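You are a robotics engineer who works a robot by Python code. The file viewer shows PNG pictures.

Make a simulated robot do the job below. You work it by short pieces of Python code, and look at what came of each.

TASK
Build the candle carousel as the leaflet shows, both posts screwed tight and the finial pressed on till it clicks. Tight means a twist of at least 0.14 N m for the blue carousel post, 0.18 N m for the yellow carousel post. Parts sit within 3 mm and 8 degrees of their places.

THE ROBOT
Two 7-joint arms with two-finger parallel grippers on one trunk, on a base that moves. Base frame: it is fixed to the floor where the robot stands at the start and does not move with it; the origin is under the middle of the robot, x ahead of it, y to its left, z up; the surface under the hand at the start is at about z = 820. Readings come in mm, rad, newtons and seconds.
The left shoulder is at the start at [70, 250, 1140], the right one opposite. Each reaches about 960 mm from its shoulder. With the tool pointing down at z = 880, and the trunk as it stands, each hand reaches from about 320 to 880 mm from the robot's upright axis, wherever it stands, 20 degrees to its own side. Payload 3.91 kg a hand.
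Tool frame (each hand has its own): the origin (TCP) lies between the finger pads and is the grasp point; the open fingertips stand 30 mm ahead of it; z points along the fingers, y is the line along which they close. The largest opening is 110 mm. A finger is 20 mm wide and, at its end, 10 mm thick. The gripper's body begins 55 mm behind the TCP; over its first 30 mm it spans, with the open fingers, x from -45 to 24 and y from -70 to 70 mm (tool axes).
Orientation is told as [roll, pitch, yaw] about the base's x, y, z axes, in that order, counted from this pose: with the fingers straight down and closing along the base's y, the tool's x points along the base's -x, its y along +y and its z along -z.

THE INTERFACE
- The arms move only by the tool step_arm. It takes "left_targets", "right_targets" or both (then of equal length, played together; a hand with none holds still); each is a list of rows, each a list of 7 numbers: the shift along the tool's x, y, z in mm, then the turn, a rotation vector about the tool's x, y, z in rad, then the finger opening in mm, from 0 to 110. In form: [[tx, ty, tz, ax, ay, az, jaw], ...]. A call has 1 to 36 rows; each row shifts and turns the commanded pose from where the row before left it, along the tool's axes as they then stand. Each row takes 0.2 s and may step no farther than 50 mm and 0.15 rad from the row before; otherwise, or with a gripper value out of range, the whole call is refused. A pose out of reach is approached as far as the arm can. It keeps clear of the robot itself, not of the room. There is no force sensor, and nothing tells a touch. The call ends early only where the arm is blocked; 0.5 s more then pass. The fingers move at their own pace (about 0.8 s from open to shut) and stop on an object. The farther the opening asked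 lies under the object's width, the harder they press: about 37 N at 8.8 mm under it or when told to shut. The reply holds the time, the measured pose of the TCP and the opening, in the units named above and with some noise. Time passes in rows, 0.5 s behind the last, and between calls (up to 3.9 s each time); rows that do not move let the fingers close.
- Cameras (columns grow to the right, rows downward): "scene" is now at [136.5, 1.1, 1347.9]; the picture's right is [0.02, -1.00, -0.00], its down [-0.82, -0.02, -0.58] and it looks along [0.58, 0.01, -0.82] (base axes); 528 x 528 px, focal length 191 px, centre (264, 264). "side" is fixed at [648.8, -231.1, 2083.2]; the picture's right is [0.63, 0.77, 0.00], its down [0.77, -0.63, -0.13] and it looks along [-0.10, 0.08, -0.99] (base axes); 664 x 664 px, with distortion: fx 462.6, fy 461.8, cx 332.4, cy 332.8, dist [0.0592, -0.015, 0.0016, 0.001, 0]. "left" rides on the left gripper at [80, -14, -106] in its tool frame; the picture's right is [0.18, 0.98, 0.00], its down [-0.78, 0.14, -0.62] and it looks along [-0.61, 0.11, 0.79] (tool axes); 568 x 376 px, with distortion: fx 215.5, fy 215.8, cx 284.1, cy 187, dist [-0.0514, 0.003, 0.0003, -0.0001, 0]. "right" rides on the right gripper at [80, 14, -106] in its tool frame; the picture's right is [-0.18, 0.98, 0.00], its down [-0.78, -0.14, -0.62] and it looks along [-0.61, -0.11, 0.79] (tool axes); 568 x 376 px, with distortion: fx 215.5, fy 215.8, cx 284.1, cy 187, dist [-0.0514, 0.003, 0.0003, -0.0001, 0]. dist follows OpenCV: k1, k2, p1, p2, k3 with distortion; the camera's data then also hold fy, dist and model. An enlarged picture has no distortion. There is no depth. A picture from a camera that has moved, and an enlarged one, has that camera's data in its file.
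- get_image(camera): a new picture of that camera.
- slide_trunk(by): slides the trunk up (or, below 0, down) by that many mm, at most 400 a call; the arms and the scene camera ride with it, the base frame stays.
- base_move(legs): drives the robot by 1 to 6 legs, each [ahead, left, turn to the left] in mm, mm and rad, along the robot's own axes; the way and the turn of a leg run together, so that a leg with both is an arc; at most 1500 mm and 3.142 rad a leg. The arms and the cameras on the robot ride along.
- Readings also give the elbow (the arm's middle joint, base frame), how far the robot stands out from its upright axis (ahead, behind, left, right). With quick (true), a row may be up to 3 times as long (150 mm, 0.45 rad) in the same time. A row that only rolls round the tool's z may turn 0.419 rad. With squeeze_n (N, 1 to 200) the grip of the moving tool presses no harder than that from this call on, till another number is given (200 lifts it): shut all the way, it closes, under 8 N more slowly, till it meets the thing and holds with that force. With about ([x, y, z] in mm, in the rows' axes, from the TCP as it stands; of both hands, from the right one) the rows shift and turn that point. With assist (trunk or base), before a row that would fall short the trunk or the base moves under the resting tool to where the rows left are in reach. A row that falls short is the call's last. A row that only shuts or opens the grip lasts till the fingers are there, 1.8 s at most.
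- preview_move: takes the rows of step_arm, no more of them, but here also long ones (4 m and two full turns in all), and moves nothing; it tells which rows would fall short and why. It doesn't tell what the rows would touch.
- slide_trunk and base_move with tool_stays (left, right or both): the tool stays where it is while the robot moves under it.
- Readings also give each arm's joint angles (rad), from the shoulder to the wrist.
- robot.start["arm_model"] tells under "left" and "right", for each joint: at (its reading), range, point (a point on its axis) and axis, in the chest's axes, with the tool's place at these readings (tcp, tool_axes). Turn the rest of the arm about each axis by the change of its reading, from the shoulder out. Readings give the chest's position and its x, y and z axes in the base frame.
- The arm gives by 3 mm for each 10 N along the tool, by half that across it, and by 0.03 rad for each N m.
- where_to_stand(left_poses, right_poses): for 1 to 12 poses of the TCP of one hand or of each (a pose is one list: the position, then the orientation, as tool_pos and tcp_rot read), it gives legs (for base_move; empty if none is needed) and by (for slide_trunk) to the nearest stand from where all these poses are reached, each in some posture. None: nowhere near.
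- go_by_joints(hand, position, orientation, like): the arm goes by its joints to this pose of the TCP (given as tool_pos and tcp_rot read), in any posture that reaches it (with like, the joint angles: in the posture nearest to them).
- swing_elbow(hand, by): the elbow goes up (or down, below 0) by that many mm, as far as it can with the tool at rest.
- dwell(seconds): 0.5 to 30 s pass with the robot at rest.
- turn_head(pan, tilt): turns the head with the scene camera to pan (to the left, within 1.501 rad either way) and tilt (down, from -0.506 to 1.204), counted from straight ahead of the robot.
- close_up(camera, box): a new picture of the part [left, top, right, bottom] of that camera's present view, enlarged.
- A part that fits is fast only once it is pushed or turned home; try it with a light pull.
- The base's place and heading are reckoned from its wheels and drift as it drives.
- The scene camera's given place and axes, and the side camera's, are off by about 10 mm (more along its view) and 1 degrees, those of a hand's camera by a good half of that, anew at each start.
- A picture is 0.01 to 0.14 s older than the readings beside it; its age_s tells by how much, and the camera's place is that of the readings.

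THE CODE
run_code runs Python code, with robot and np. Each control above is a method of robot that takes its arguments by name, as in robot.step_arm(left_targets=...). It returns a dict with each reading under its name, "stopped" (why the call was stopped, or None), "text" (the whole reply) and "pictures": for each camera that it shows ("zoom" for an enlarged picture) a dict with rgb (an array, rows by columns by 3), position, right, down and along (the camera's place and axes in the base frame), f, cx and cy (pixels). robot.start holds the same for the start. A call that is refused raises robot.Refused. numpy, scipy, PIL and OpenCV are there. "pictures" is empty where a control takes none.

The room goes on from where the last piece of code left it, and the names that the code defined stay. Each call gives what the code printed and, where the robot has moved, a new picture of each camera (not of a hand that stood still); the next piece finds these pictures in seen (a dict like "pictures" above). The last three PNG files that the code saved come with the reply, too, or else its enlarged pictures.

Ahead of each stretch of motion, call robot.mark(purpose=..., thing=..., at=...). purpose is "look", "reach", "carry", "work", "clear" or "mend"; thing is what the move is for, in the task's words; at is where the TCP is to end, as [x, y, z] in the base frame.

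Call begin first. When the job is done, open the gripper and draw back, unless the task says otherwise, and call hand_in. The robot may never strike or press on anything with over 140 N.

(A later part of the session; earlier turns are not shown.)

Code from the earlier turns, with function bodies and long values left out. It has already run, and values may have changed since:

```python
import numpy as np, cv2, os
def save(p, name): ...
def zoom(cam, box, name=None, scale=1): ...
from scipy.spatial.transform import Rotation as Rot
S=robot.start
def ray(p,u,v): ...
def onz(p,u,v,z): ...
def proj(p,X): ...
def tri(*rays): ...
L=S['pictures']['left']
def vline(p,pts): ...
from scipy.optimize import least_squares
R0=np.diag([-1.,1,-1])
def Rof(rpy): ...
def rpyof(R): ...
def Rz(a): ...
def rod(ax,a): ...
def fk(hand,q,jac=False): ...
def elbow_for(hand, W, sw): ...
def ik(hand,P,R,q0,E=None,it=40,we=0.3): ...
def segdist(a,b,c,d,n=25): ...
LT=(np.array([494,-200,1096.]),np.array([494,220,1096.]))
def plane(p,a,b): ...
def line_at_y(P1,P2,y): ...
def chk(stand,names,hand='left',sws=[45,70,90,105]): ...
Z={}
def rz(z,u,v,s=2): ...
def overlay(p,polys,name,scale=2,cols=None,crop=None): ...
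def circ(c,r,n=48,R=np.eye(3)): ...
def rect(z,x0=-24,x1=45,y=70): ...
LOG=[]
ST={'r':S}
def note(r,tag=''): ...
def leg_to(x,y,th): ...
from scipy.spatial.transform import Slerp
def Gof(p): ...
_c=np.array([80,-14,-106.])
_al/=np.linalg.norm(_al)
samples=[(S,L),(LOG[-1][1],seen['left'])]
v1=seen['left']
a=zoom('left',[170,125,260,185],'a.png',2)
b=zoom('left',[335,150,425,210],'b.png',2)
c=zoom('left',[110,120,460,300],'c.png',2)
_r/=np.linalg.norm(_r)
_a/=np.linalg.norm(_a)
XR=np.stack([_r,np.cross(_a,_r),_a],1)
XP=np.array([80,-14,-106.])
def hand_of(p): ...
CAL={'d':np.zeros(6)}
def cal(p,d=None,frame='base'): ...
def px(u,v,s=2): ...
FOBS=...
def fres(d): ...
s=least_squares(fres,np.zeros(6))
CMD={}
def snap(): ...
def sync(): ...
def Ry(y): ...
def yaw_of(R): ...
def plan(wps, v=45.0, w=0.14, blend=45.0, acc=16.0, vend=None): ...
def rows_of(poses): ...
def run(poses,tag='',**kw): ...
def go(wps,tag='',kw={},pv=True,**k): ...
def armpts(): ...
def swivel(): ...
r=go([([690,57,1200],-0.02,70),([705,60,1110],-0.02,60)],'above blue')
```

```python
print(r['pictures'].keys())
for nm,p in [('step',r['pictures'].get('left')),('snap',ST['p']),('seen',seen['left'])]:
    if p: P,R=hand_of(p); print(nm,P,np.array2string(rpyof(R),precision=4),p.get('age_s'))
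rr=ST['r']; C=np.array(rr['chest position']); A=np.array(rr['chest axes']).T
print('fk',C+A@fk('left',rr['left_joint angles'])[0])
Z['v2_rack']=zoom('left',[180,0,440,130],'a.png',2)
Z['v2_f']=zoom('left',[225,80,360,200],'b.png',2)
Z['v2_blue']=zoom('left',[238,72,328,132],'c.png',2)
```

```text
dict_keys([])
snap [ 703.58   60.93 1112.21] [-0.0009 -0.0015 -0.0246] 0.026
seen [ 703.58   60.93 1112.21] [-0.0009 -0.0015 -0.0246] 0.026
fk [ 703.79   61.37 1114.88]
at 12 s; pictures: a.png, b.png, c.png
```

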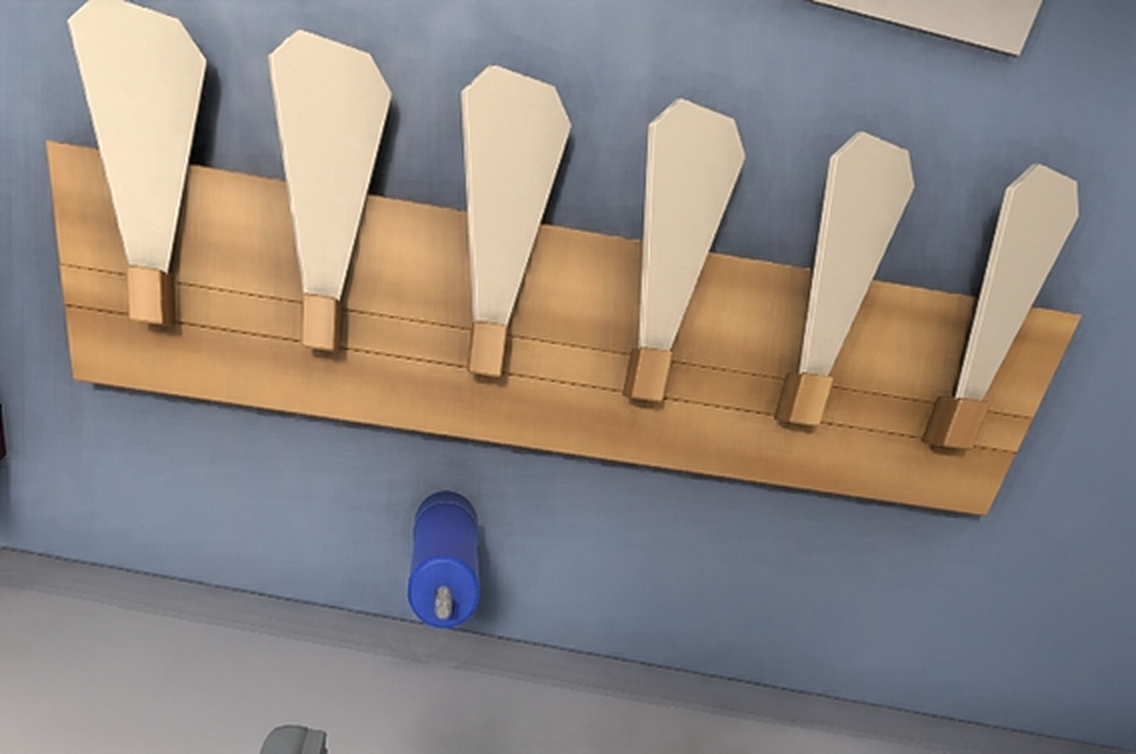

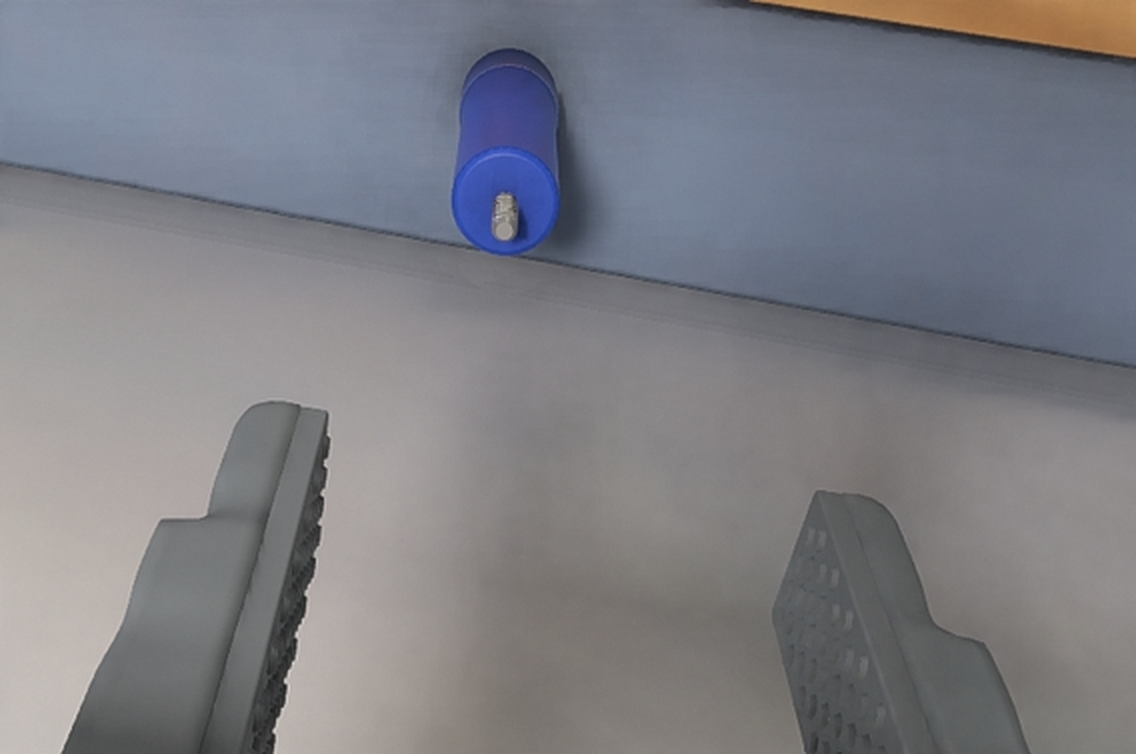

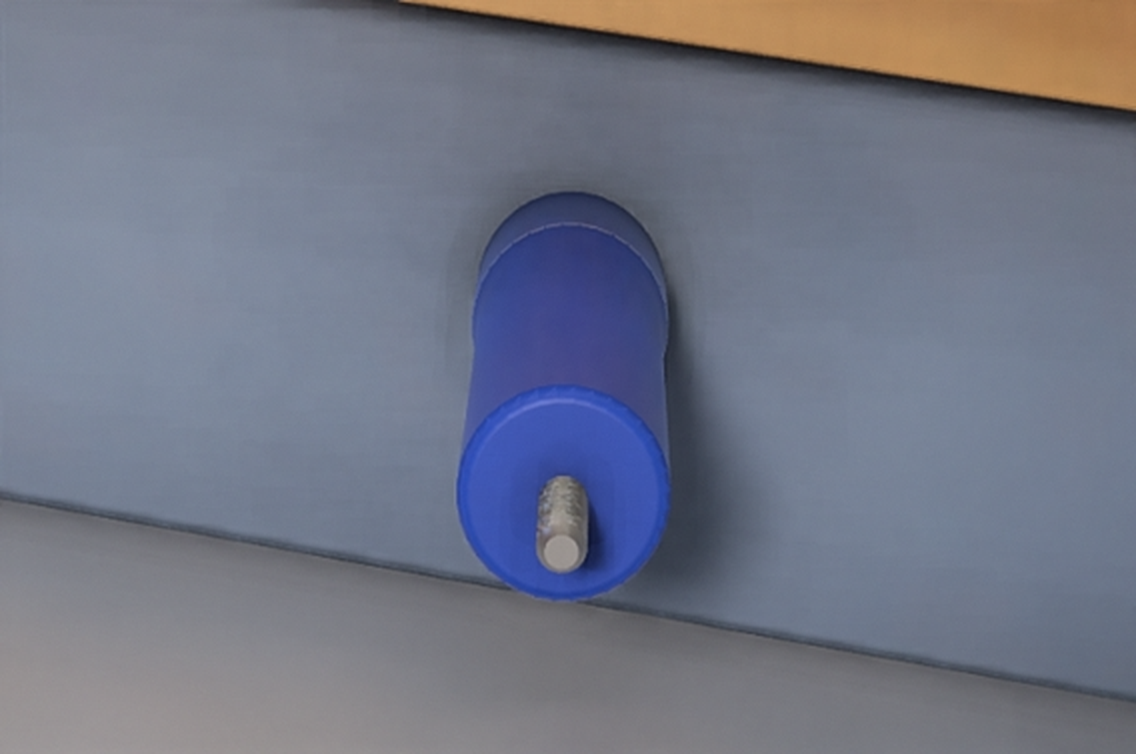

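```python
OBS=[]  # (view, stand, picture, point name, uv)
def ob(view,stand,z,d,s=2):
    for k,(u,v) in d.items(): OBS.append((view,stand,z,k,px(u,v,s)))
ob('v0',0,Z['l_base'],{'pegA':(431,272),'pegB':(714,346),'pegC':(491,647.5),'pegD':(245,593.5),'stud':(470,478.5)})
ob('v0',0,Z['l_yel'],{'ytip':(632,460)})
ob('v1',1,Z['v1_base'],{'pegA':(554,269.5),'pegB':(767,357),'pegC':(573,618.5),'pegD':(375,547.5),'stud':(567,456.5),'ytip':(313,148.5)})
ob('v1',1,Z['v1_rack'],{'rNL':(80,172),'rFL':(61,375),'rNR':(1073,425),'rFR':(994,597),'btip':(427,664),'bB1':(342,129),'bB2':(404,141),'bF1':(1013,306),'bF2':(1057,315),'bD1':(686,219),'bD2':(740,230)})
ob('v2',1,Z['v2_rack'],{'rNL':(47,141),'rFL':(74,379),'rNR':(1081,315),'rFR':(986,515),'bB1':(301,29),'bB2':(371,52),'bF1':(1038,164),'bF2':(1077,181),'bD1':(681,98),'bD2':(734,117)})
ob('v2',1,Z['v2_blue'],{'btip':(562,552)})
FOBS+= [(Z['v2_f'],px(328,411),[10,-29.9,30]),(Z['v2_f'],px(818,490),[10,29.9,30]),(Z['v2_f'],px(771,613),[-10,29.9,30])]
GROUPS=[['pegA','pegB','pegC','pegD'],['rNL','rFL','rNR','rFR'],['bB1','bF1','bD1'],['bB2','bF2','bD2']]
def moved(p,dv,ds,piv):
    q=dict(p); R=Rot.from_rotvec(dv[3:]).as_matrix(); Rs=Rz(ds[2])
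    T=p['position']+dv[:3]; q['position']=Rs@(T-piv)+piv+np.array([ds[0],ds[1],0])
    for k in('right','down','along'): q[k]=Rs@R@p[k]
    return q
def BA(ref=1,sv=(0.6,0.0012),wf=1.0,verbose=True):
    views=sorted({o[0] for o in OBS}); stands=sorted({o[1] for o in OBS}-{ref}); names=sorted({o[3] for o in OBS})
    X0=[]
    for n in names:
        rs=[ray(cal(o[2]),*o[4]) for o in OBS if o[3]==n]
        if len({o[0] for o in OBS if o[3]==n})>1:
            A=1e-4*np.diag([0,0,1.]); b=1e-4*np.array([0,0,860.])
            for o,d in rs: M=np.eye(3)-np.outer(d,d);A+=M;b+=M@o
            X0.append(np.linalg.solve(A,b))
        else: o,d=rs[0]; X0.append(o+d*(860-o[2])/d[2])
    nv,ns=len(views),len(stands); piv=np.array([450,300,0.])
    pics={}
    for o in OBS: pics.setdefault(id(o[2]),[]).append(o)
    def unpack(x): return x[:6],x[6:9],x[9:9+6*nv].reshape(-1,6),x[9+6*nv:9+6*nv+3*ns].reshape(-1,3),x[9+6*nv+3*ns:].reshape(-1,3)
    def res(x):
        d,fo,V,Sx,X=unpack(x); out=[]
        for os_ in pics.values():
            o=os_[0]; q=moved(cal(o[2],d),V[views.index(o[0])],np.zeros(3) if o[1]==ref else Sx[stands.index(o[1])],piv)
            out.append(((proj(q,[X[names.index(o[3])] for o in os_])-np.array([o[4] for o in os_]))/0.7).ravel())
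        for z,uv,F in FOBS:
            F=np.array(F,float); F=F+np.array([np.sign(F[0])*fo[0],np.sign(F[1])*fo[1],fo[2]])
            out.append(wf*(proj(cal(z,d,'tool'),F)[0]-uv)/1.2)
        for g in GROUPS:
            zz=np.array([X[names.index(n)][2] for n in g if n in names]); out.append((zz-zz.mean())/0.1)
        out+= [d[:3]/6,d[3:]/0.01,fo/np.array([.4,.6,.5]),(V/np.r_[[sv[0]]*3,[sv[1]]*3]).ravel(),(Sx/np.array([8,8,.015])).ravel(),(X[:,2]-880)/300]
        return np.concatenate(out)
    s=least_squares(res,np.r_[CAL['d'],np.zeros(3+6*nv+3*ns),np.ravel(X0)],x_scale='jac',loss='soft_l1',f_scale=2.)
    d,fo,V,Sx,X=unpack(s.x); sg=np.sqrt(np.diag(np.linalg.pinv(s.jac.T@s.jac)))
    if verbose:
        print('d',d[:3],np.degrees(d[3:]),'sig',sg[:3],np.degrees(sg[3:6]),'fo',fo,'rms',np.sqrt(np.mean(s.fun[:2*len(OBS)]**2)),'fing',s.fun[2*len(OBS):2*len(OBS)+2*len(FOBS)])
        for v,dv in zip(views,V): print(' ',v,dv[:3],dv[3:]*1000)
        for v,dv in zip(stands,Sx): print('  stand',v,dv[:2],dv[2]*1000)
        for n,x,sx in zip(names,X,unpack(sg)[4]): print('  ',n,x,sx)
    return d,dict(zip(names,X)),dict(zip(views,V)),dict(zip(stands,Sx))
d,PT,VV,SS=BA()
```

```text
d [  6.24  -6.56 -10.51] [0.37 0.16 0.3 ] sig [0.82 0.65 1.2 ] [0.17 0.21 0.12] fo [-0.28  0.71  0.05] rms 0.3096086654395049 fing [-0.09  0.19 -0.25 -0.01  0.45 -0.09 -0.26 -0.11  0.94 -0.09 -0.75 -0.21  0.09  0.34]
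  v0 [ 0.01 -0.02 -0.01] [ 0.14 -0.13 -0.03]
  v1 [ 0.07 -0.18  0.02] [-0.82 -0.06 -0.77]
  v2 [-0.09  0.2  -0.01] [0.7  0.16 0.65]
  stand 0 [ 1.99 -3.03] -2.7986140763743044
   bB1 [578.67 -11.79 851.79] [1.51 1.14 2.46]
   bB2 [579.29   9.03 840.39] [1.55 1.15 2.54]
   bD1 [576.17 107.65 851.78] [1.51 1.16 2.46]
   bD2 [576.81 128.64 840.39] [1.55 1.23 2.54]
   bF1 [573.99 227.79 851.78] [1.55 1.52 2.46]
   bF2 [574.83 248.77 840.39] [1.6  1.63 2.54]
   btip [722.88  54.72 926.53] [2.2  0.96 5.3 ]
   pegA [391.59 400.4  844.26] [1.9  3.81 5.38]
   pegB [394.43 500.42 844.26] [2.02 4.86 5.38]
   pegC [494.38 497.12 844.26] [1.85 4.82 5.38]
   pegD [491.62 397.6  844.26] [1.75 3.78 5.38]
   rFL [686.57 -94.38 839.19] [1.73 1.48 2.46]
   rFR [679.23 274.8  839.18] [1.75 1.88 2.46]
   rNL [616.93 -96.13 839.18] [1.6  1.4  2.46]
   rNR [609.47 273.12 839.18] [1.63 1.79 2.46]
   stud [442.94 449.94 845.28] [1.8  5.14 6.52]
   ytip [391.58 259.28 911.99] [1.73 3.51 7.42]
at 12 s; pictures: none, as the robot has not moved
```

```python
CAL['d']=d
zc=zoom('left',[470,140,568,215],'a.png',2)
e1=onz(cal(Z['v2_blue']),*px(0,499),820); e2=onz(cal(Z['v2_blue']),*px(1136,698),820); print('table edge',e1,e2)
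print('table corner v1',onz(cal(Z['fingR']),*px(985,333),820))
def lathe(c,prof,R=np.eye(3)): return [circ(np.array(c)+R@np.array([0,0,z]),r,R=R) for r,z in prof]
overlay(cal(Z['v2_blue']),lathe([722.9,54.7,820],[(15,0),(15,18),(14,86),(3.4,86),(2.3,106)]),'b.png')
```

```text
table edge [765.66 -28.93 820.  ] [769.86 153.75 820.  ]
table corner v1 [780.87 580.85 820.  ]
at 12 s; pictures: a.png, b.png
```

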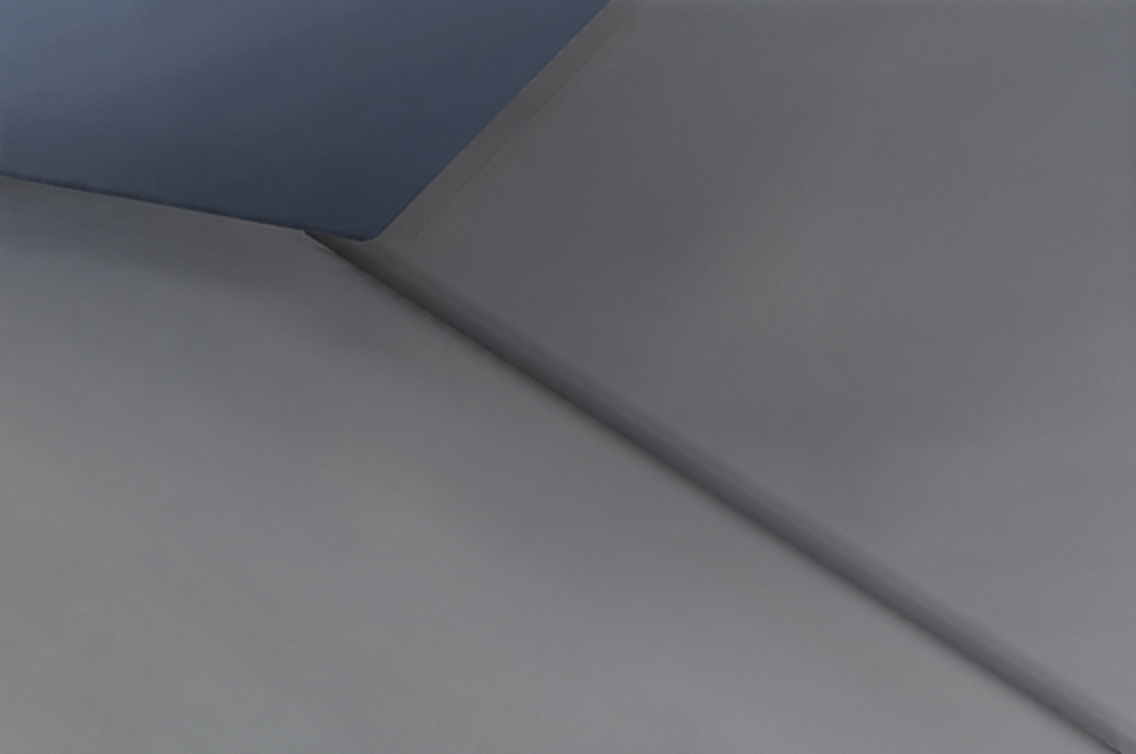

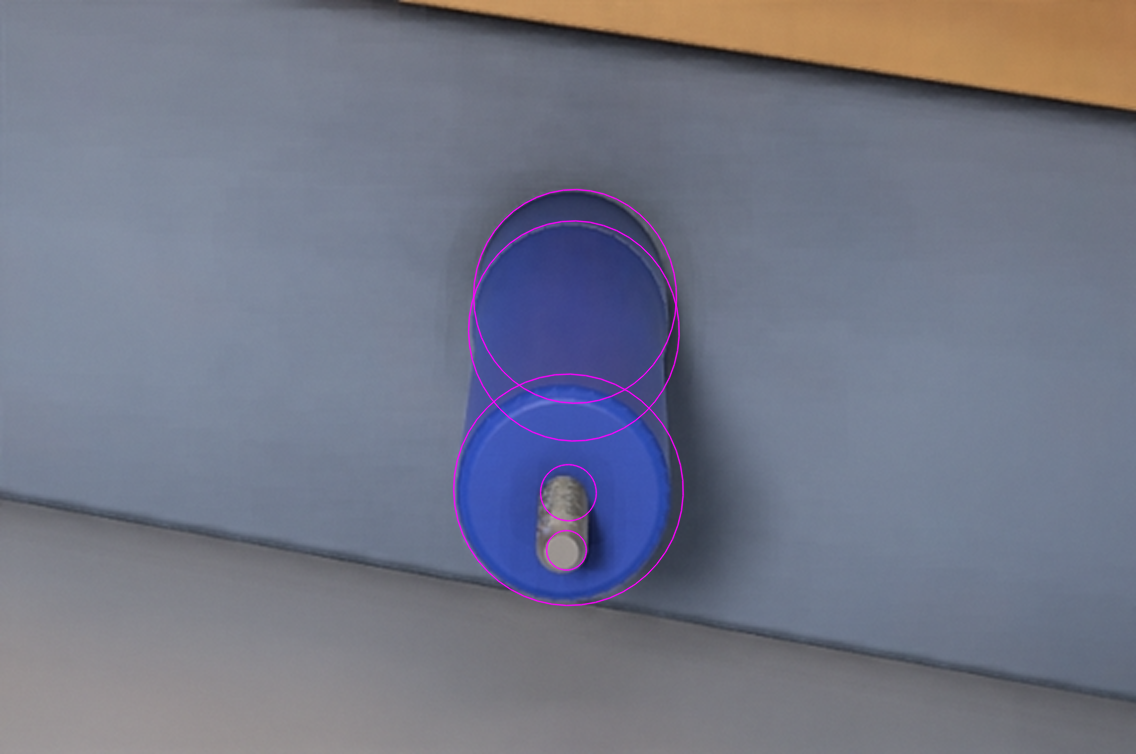

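```python
def hdir(p,uv):
    o,dd=ray(p,*uv); return o[:2],dd[:2]/np.linalg.norm(dd[:2])
ls=[hdir(cal(zc),px(600,420)),hdir(cal(zc),px(1120,748)),hdir(cal(Z['fingR']),px(1136,490)),hdir(cal(L),(560,318))]
for o,dd in ls: print(o,dd,'x at y=610,625,640:',[round(float(o[0]+dd[0]*(y-o[1])/dd[1]),1) for y in (610,625,640)])
def predict(poses,q=None):
    r=ST['r']; C=np.array(r['chest position']); A=np.array(r['chest axes']).T
    q=np.array(r['left_joint angles']) if q is None else q; worst=1e9; qs=[]
    for P,R,j in poses:
        q,e,pts=ik('left',A.T@(P-C),A.T@R,q,it=12); p=C+pts@A.T
        cl=min(segdist(p[1],p[3],*LT),segdist(p[3],p[5],*LT)); worst=min(worst,cl); qs.append(q)
    qs=np.array(qs)
    print('predict: end q',q,'err %.1f'%e,'elbow',p[3],'leaflet clearance end %.0f min %.0f'%(cl,worst),'q7 range',qs[:,6].min().round(2),qs[:,6].max().round(2))
    return q
LT=(np.array([494,-200,1096.]),np.array([494,220,1096.]))
predict(plan([([723,54.5,885],-0.023,50)]))
```

```text
[616.69  42.61] [0.31 0.95] x at y=610,625,640: [798.7, 803.5, 808.3]
[616.69  42.61] [0.31 0.95] x at y=610,625,640: [798.6, 803.4, 808.2]
[461.03  -7.77] [0.47 0.88] x at y=610,625,640: [792.4, 800.4, 808.5]
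[391.18 126.14] [0.48 0.88] x at y=610,625,640: [655.4, 663.6, 671.8]
predict: end q [ 1.2   0.45 -1.72  1.21 -1.79  1.17 -2.41] err 0.0 elbow [ 462.82  273.12 1222.62] leaflet clearance end 95 min 95 q7 range -2.41 -2.29
at 12 s; pictures: none, as the robot has not moved
```

```python
def lz(X,half,name=None,scale=2,cam='left',frame='base'):
    p=cal(ST['p'],frame=frame) if cam=='left' else robot.get_image(camera=cam)['pictures'][cam]
    u,v=proj(p,X)[0]; dist=(np.array(X)-p['position'])@p['along']; H,W=p['rgb'].shape[:2]
    hh=half*p['f']/dist; hw=hh*W/H
    hh=max(hh,H/12.); hw=max(hw,W/12.)
    b=[u-hw,v-hh,u+hw,v+hh]; b=[max(0,b[0]),max(0,b[1]),min(W,b[2]),min(H,b[3])]
    return zoom(cam,b,name,scale)
robot.mark(purpose="reach", thing="blue carousel post", at=[723,54,885])
r=go([([724,53.5,1030],-0.02,50),([724,53.5,948],-0.02,48)],'hover blue')
print(swivel())
Z['v3_blue']=lz([723,54.5,890],40,'a.png')
Z['v3_rack']=zoom('left',[100,0,480,160],'b.png',2)
```

```text
[hover blue] t=13.4 pos [725.5  53.5 949.6] rot [ 0.001 -0.004 -0.024] jaw 47.8 elbow [ 461.8  295.7 1257.9] q [ 1.28  0.5  -1.68  1.34 -1.77  1.27 -2.37] chest z 1359.2 stopped: None
   hand [724.72  53.72 950.82] rpy [ 0.0034 -0.0009 -0.0242] err [0.72 0.22 2.82] rot err [ 0.0034 -0.001  -0.0042]
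(np.float64(87.05705396557647), np.float64(134.5951545384719))
at 13 s; pictures: scene, left, side, a.png, b.png
```

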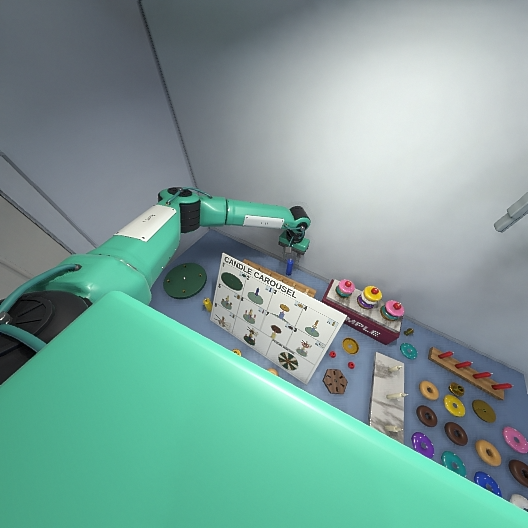

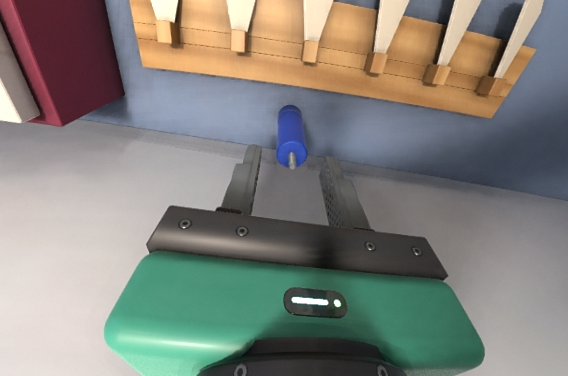

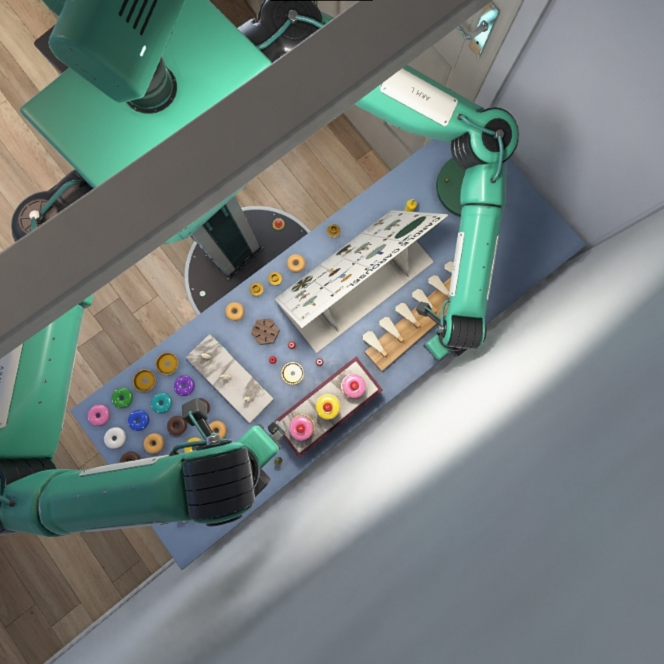

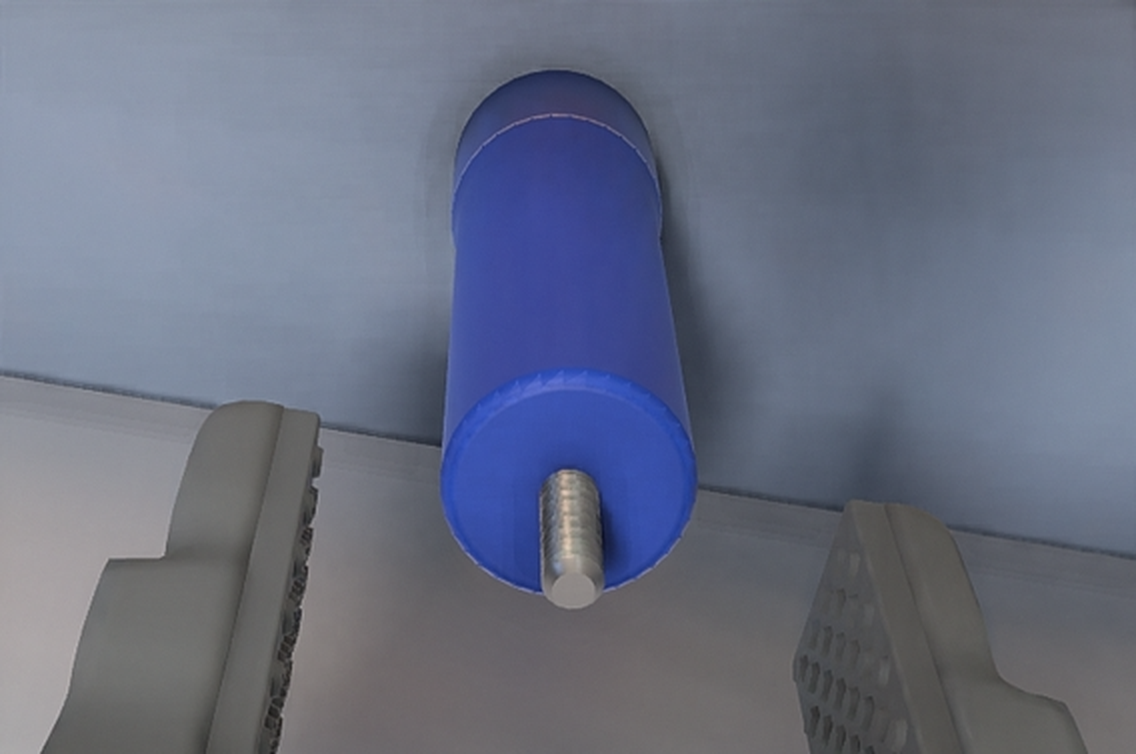

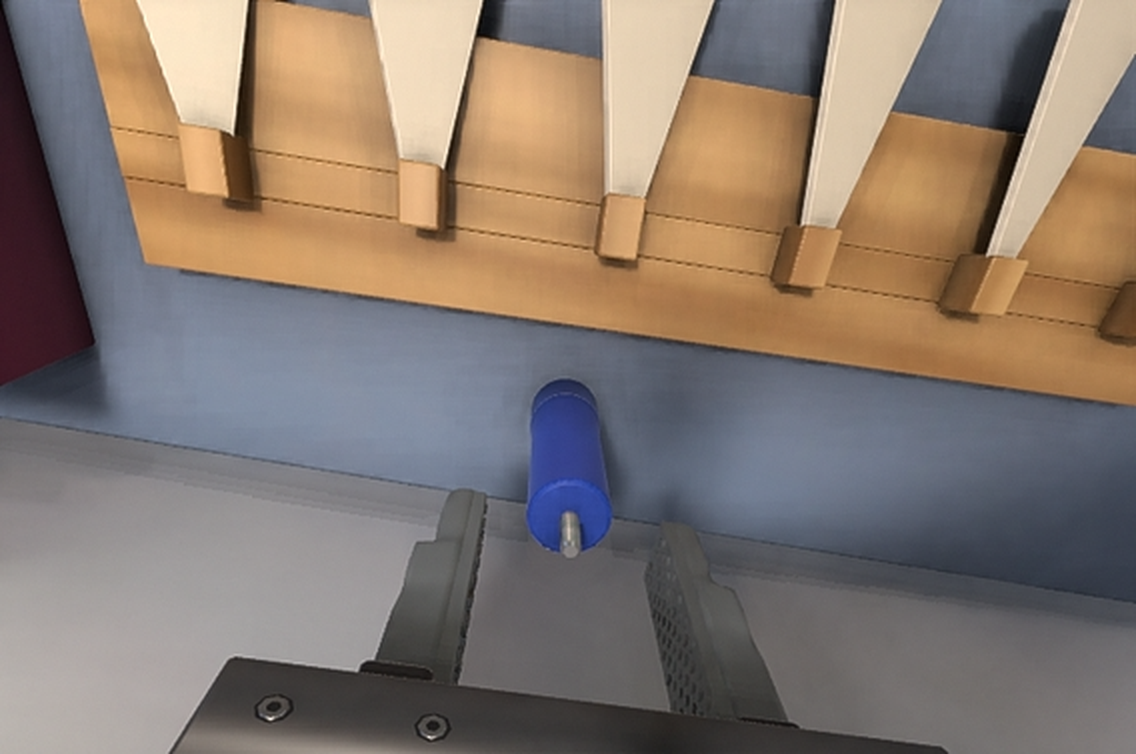

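```python
ob('v3',1,Z['v3_blue'],{'btip':(574,590.5)})
ob('v3',1,Z['v3_rack'],{'rFL':(146,264),'rL1':(111,127),'rL2':(124,177)})
ob('v2',1,Z['v2_rack'],{'rL1':(61,264),'rL2':(66,305),'rR1':(1033,417),'rR2':(1016,451)})
ob('v1',1,Z['v1_rack'],{'rL1':(70,274),'rL2':(67,309),'rR1':(1034,511),'rR2':(1018,542)})
GROUPS[1]+=['rL1','rL2','rR1','rR2']
FOBS+=[(Z['v3_blue'],px(320,415),[10,-23.9,30]),(Z['v3_blue'],px(848,500),[10,23.9,30]),(Z['v3_blue'],px(791,670),[-10,23.9,30])]
d,PT,VV,SS=BA(sv=(0.9,0.0018)); CAL['d']=d
from scipy.ndimage import map_coordinates, gaussian_filter
def edgefit(pics,model,x0,free=None,ranges=(7,4,2.5),sig=0.9,verbose=True,prior=None):
    # pics: list of calibrated pictures; model(x,p) -> list of 3D polylines
    x=np.array(x0,float); free=list(range(len(x))) if free is None else list(free)
    ims=[gaussian_filter(p['rgb'].astype(float),(sig,sig,0)) for p in pics]
    for rg in ranges:
        data=[]
        for p,im in zip(pics,ims):
            polys=model(x,p); uv=[proj(p,P) for P in polys]
            t=np.concatenate([np.gradient(a,axis=0) for a in uv]); uv=np.concatenate(uv); t/=np.linalg.norm(t,axis=1)[:,None]+1e-9; n=np.stack([-t[:,1],t[:,0]],1)
            s=np.arange(-rg-1,rg+1.01,0.25); prof=0
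            for dt in(-1,0,1):
                pts=uv[:,None]+n[:,None]*s[None,:,None]+dt*t[:,None]
                prof=prof+np.stack([map_coordinates(im[...,c],[pts[...,1],pts[...,0]],order=1,mode='nearest') for c in range(3)],-1)/3
            g=np.linalg.norm(prof[:,4:]-prof[:,:-4],axis=-1); sc=s[2:-2]
            k=np.argmax(g*np.exp(-.5*(sc/(1.2*rg))**2),1); gm=g[np.arange(len(k)),k]
            ok=(k>0)&(k<g.shape[1]-1)&(gm>1.5)&(uv[:,0]>2)&(uv[:,1]>2)&(uv[:,0]<im.shape[1]-3)&(uv[:,1]<im.shape[0]-3)
            data.append((p,uv+n*sc[k][:,None],n,ok*np.sqrt(np.minimum(gm,12)/12),polys))
        def res(y):
            xx=x.copy(); xx[free]=y; out=[]
            for p,tg,n,w,polys in data:
                P=np.concatenate(model(xx,p))
                out.append(((proj(p,P)-tg)*n).sum(1)*w)
            if prior is not None: out.append(prior(xx))
            return np.concatenate(out)
        sol=least_squares(res,x[free],loss='cauchy',f_scale=0.6); x[free]=sol.x
    if verbose: print('fit',np.array2string(x,precision=3),'median px %.2f'%np.median(np.abs(sol.fun[sol.fun!=0])),'n',int((sol.fun!=0).sum()))
    return x
def arc(c,r,p,a0=-180,a1=180,n=40,R=np.eye(3)):
    # angles counted from the direction towards the camera
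    c=np.array(c,float); v=R.T@(p['position']-c); a=np.arctan2(v[1],v[0])+np.radians(np.linspace(a0,a1,n))
    return c+r*np.stack([np.cos(a),np.sin(a),0*a],1)@R.T
def sides(c,r,z0,z1,p,n=12,R=np.eye(3),r1=None):
    c=np.array(c,float); v=R.T@(p['position']-c); a=np.arctan2(v[1],v[0]); b=np.arccos(min(1,r/np.hypot(v[0],v[1]))); rr=np.linspace(r,r if r1 is None else r1,n)
    return [c+np.stack([rr*np.cos(a+s*b),rr*np.sin(a+s*b),np.linspace(z0,z1,n)],1)@R.T for s in(-1,1)]
def post_model(x,p):
    cx,cy,z0,rf,rb,h,hf,ht=x; c=np.array([cx,cy,z0])
    return [arc(c,rf,p,-70,70),arc(c+[0,0,hf],rf,p,-70,70),arc(c+[0,0,h-1],rb,p,-100,100),*sides(c,rb,35,h-8,p),arc(c+[0,0,ht],2.05,p,-180,180,16)]
p3=moved(cal(Z['v3_blue']),VV['v3'],np.zeros(3),np.zeros(3)); p2=moved(cal(Z['v2_blue']),VV['v2'],np.zeros(3),np.zeros(3))
xb=edgefit([p3,p2],post_model,[PT['btip'][0],PT['btip'][1],820,14,13,86,18,PT['btip'][2]-820])
overlay(p3,post_model(xb,p3),'a.png')
print('post in hand-view coords', xb[:2]-VV['v3'][:2], 'hand',ST['P'])
```

```text
d [  7.39  -6.57 -10.89] [ 0.4  -0.09  0.3 ] sig [0.67 0.57 0.91] [0.16 0.21 0.11] fo [-0.2   1.    0.05] rms 0.3099064444614064 fing [-0.34  0.4  -0.34  0.23  0.37  0.28 -0.62  0.23  0.36 -0.04 -0.41  0.03  0.31  0.57  0.99 -0.51  0.01 -0.41  0.16 -1.52]
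  v0 [ 0.04 -0.05 -0.03] [ 0.29 -0.29 -0.08]
  v1 [ 0.06 -0.06 -0.05] [-1.51  0.22 -0.63]
  v2 [ 0.53 -0.13  0.37] [ 1.04 -0.75  0.78]
  v3 [-0.64  0.24 -0.27] [ 0.26  0.56 -0.15]
  stand 0 [ 2.9  -3.67] -2.759586128168537
   bB1 [580.15 -12.23 852.32] [1.17 0.93 2.13]
   bB2 [580.83   8.59 840.88] [1.2  0.93 2.21]
   bD1 [577.63 107.23 852.32] [1.17 0.98 2.13]
   bD2 [578.32 128.23 840.88] [1.21 1.04 2.21]
   bF1 [575.43 227.35 852.32] [1.23 1.33 2.13]
   bF2 [576.33 248.35 840.88] [1.28 1.43 2.21]
   btip [723.58  54.31 928.88] [1.47 0.77 2.46]
   pegA [393.29 398.26 846.51] [1.71 4.46 6.26]
   pegB [396.11 497.79 846.51] [1.83 5.64 6.26]
   pegC [495.68 494.89 846.51] [1.67 5.56 6.26]
   pegD [492.94 395.76 846.51] [1.55 4.4  6.26]
   rFL [688.16 -94.81 840.53] [1.31 1.13 1.89]
   rFR [680.63 274.2  840.53] [1.39 1.53 1.89]
   rL1 [652.16 -95.71 840.53] [1.25 1.1  1.89]
   rL2 [664.36 -95.33 840.53] [1.26 1.11 1.89]
   rNL [618.44 -96.44 840.53] [1.24 1.09 1.89]
   rNR [610.91 272.34 840.53] [1.3  1.46 1.89]
   rR1 [644.41 273.42 840.53] [1.33 1.49 1.89]
   rR2 [656.86 273.26 840.53] [1.36 1.5  1.89]
   stud [444.41 447.76 847.48] [1.58 5.73 7.24]
   ytip [392.96 257.96 913.64] [1.58 3.95 8.16]
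fit [723.749  54.271 820.6    13.916  13.02   89.676  19.392 108.162] median px 0.25 n 319
post in hand-view coords [724.39  54.04] hand [724.72  53.72 950.82]
at 13 s; pictures: a.png
```

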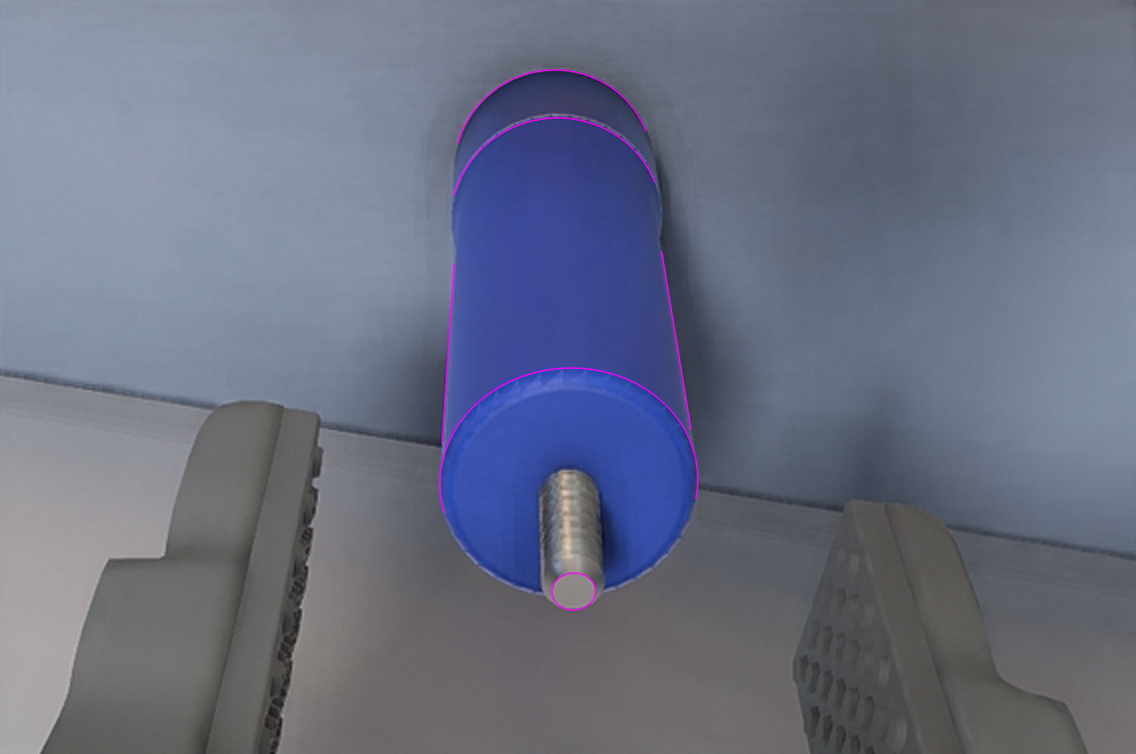

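```python
def grip(j,tag='grip',n=1,**kw):
    return run([(CMD['P'].copy(),CMD['R'].copy(),float(j))]*n,tag,**kw)
P=CMD['P']+[-0.2,0.3,-60]
poses=plan([(P,None,40)],v=25,acc=10)
poses.append((poses[-1][0],poses[-1][1],0.))
r=run(poses,'grasp blue')
Z['v4_blue']=lz([724,54,860],50,'a.png')
print(swivel())
```

```text
[grasp blue] t=15.4 pos [725.1  53.1 889.9] rot [-0.003  0.002 -0.022] jaw 25.6 elbow [ 457.8  273.2 1223.6] q [ 1.2   0.45 -1.7   1.23 -1.8   1.19 -2.41] chest z 1359.2 stopped: None
   hand [724.52  52.81 889.41] rpy [-0.0036  0.0017 -0.0239] err [ 0.72 -0.99  1.41] rot err [-0.0035  0.0018 -0.0039]
(np.float64(86.62020951830446), np.float64(98.44268702994994))
at 15 s; pictures: scene, left, side, a.png
```

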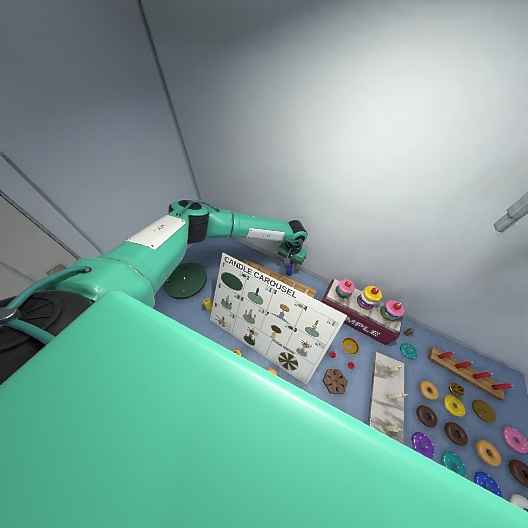

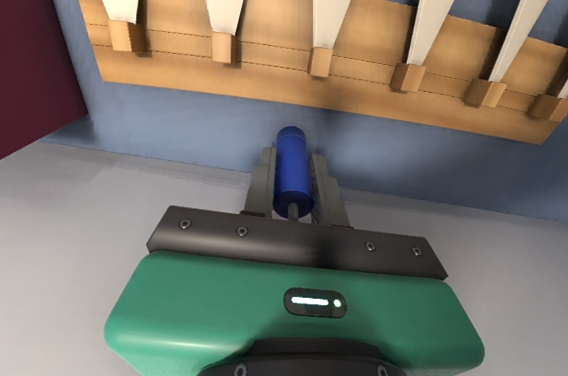

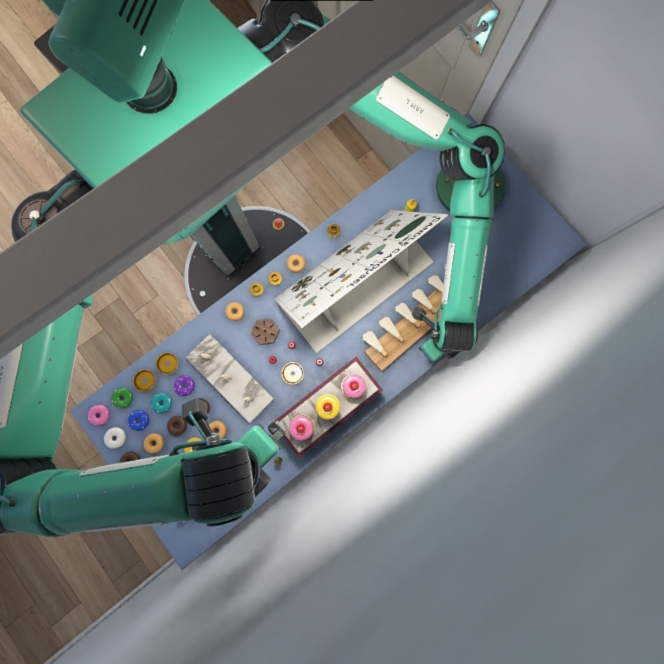

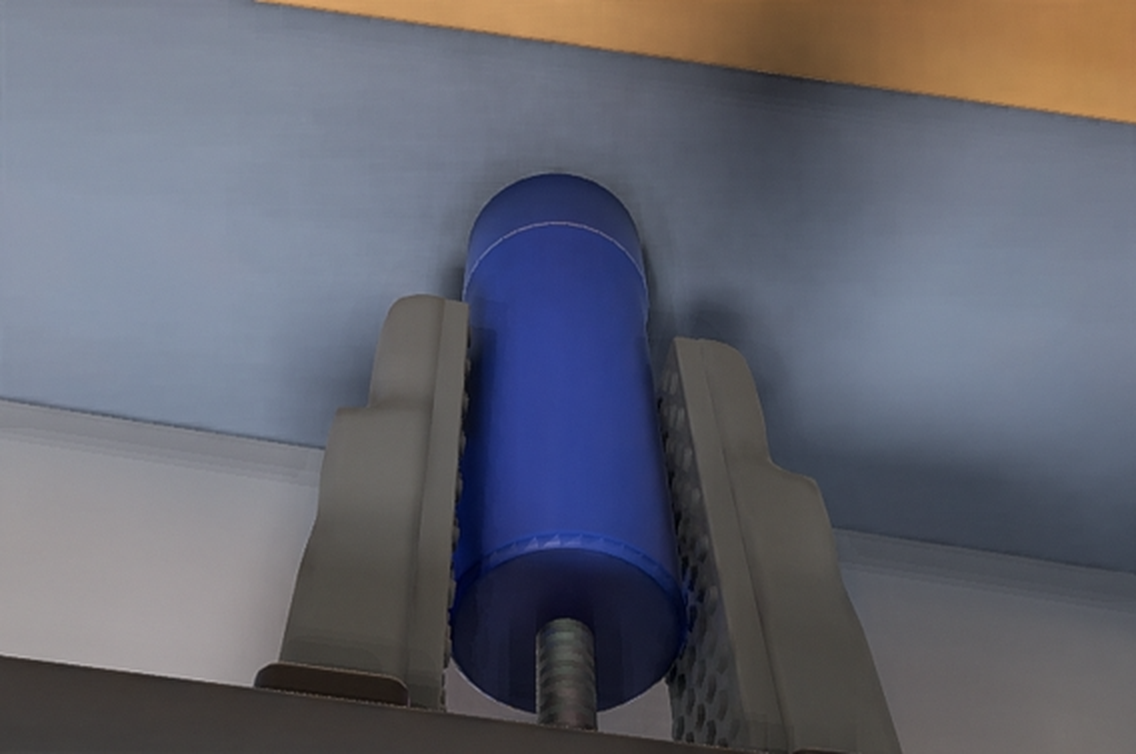

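```python
def inhand_post(z,x0,prof,free=(0,1,2,3,4),name=None,prior=None):
    p=cal(z,frame='tool'); rf,rb,h,hf=prof
    def m(x,p):
        R=Rot.from_rotvec([x[3],x[4],0]).as_matrix()@R0; c=np.array(x[:3]); e=R[:,2]
        return [arc(c,rf,p,-60,60,R=R),arc(c+e*hf,rf,p,-55,55,R=R),arc(c+e*(h-1),rb,p,-60,60,R=R),*sides(c,rf,3,hf-2,p,R=R)]
    x=edgefit([p],m,x0,free=free,prior=prior)
    if name: overlay(p,m(x,p),name)
    return x
xh=inhand_post(Z['v4_blue'],[0,0,69,0,0],(13.92,13.02,89.7,19.4),name='a.png')
xh=inhand_post(Z['v4_blue'],[0,0,69,0,0],(13.92,13.02,89.7,19.4),free=(0,1,2))
wps=[([720,56,990],-0.02,None),([650,270,1020],0.5,None),([545,410,1010],1.7,None)]
predict(plan(wps))
robot.mark(purpose="carry", thing="blue carousel post", at=[444,448,905])
r=go(wps,'carry blue')
print(swivel())
Z['v5_base']=lz([444,448,840],100,'b.png')
```

```text
fit [ 1.086 -0.281 66.639 -0.007  0.011] median px 0.29 n 141
fit [ 1.736 -0.534 64.687  0.     0.   ] median px 0.44 n 141
predict: end q [ 1.27  1.35 -1.63  1.68 -1.68  1.23 -1.17] err 0.0 elbow [ 204.53  483.5  1326.38] leaflet clearance end 223 min 105 q7 range -2.39 -1.17
[carry blue] t=20.0 pos [ 546.1  410.6 1010.3] rot [0.001 0.008 1.697] jaw 25.6 elbow [ 201.4  482.7 1325.2] q [ 1.22  1.35 -1.57  1.68 -1.68  1.23 -1.18] chest z 1362.8 stopped: None
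   hand [ 545.02  409.7  1009.68] rpy [0.0012 0.008  1.6945] err [ 0.02 -0.3  -0.32] rot err [-0.0081  0.0002 -0.0056]
(np.float64(79.21192224636243), np.float64(224.79643482222943))
at 20 s; pictures: scene, left, side, a.png, b.png
```

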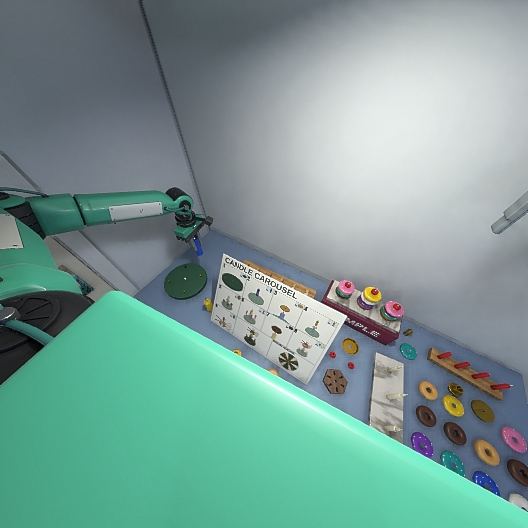

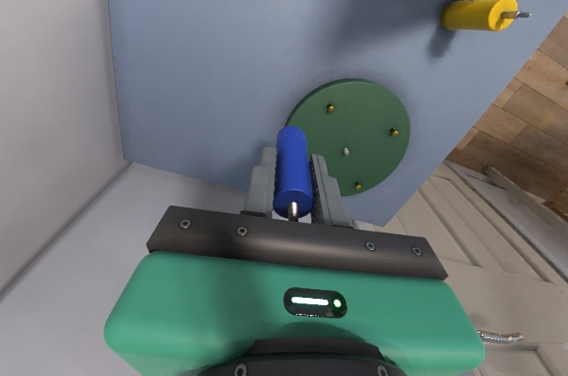

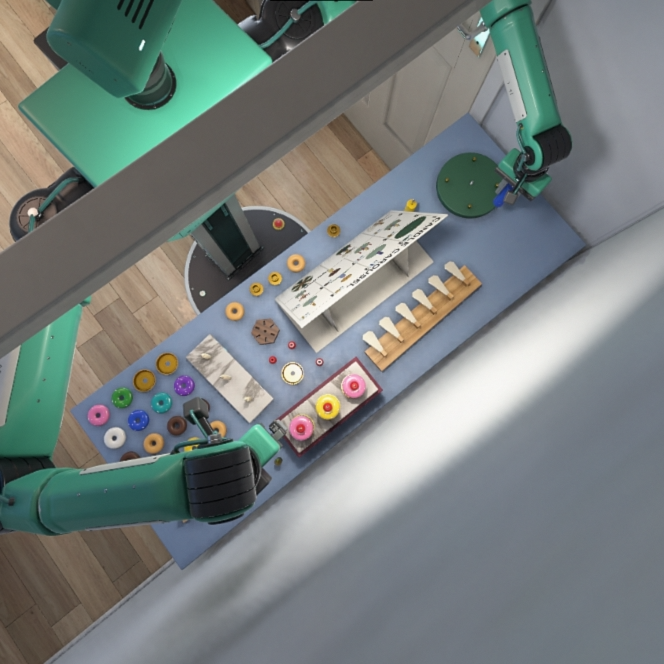

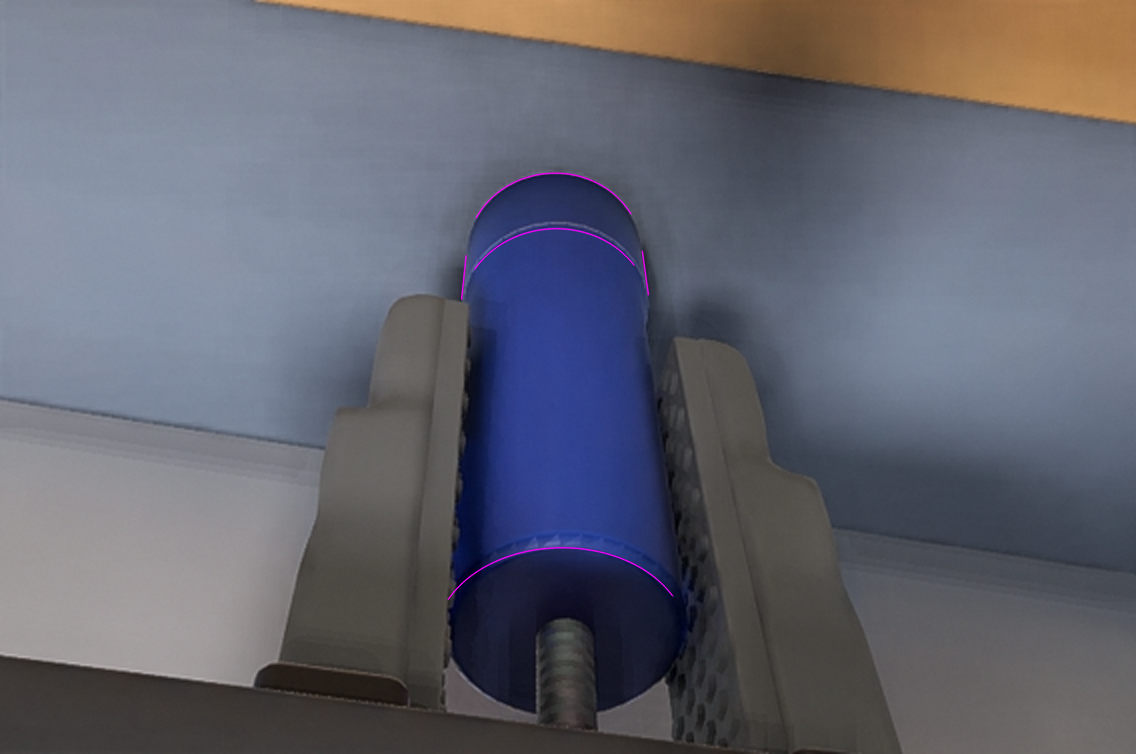

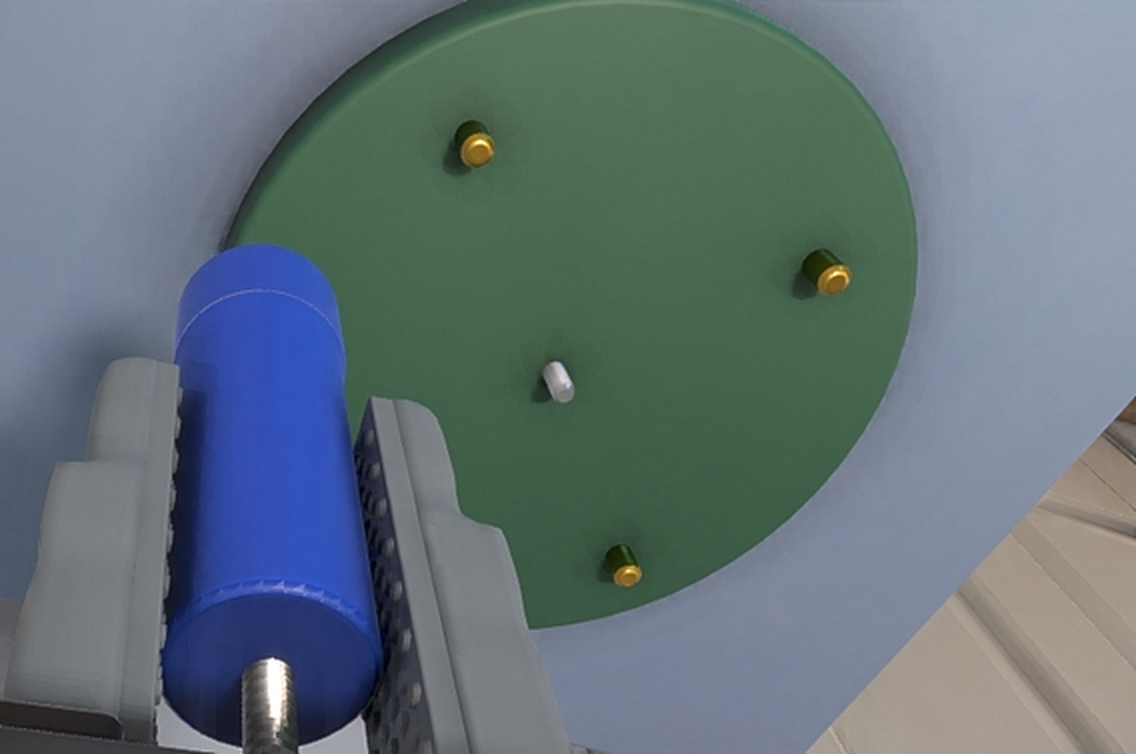

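```python
Z['v5_b1']=zoom('left',[315,95,410,195],'a.png',2)
Z['v5_yel']=zoom('left',[435,0,540,50],'b.png',2)
Z['v5_tc']=zoom('left',[80,130,175,190],'c.png',2)
```

```text
at 20 s; pictures: a.png, b.png, c.png
```

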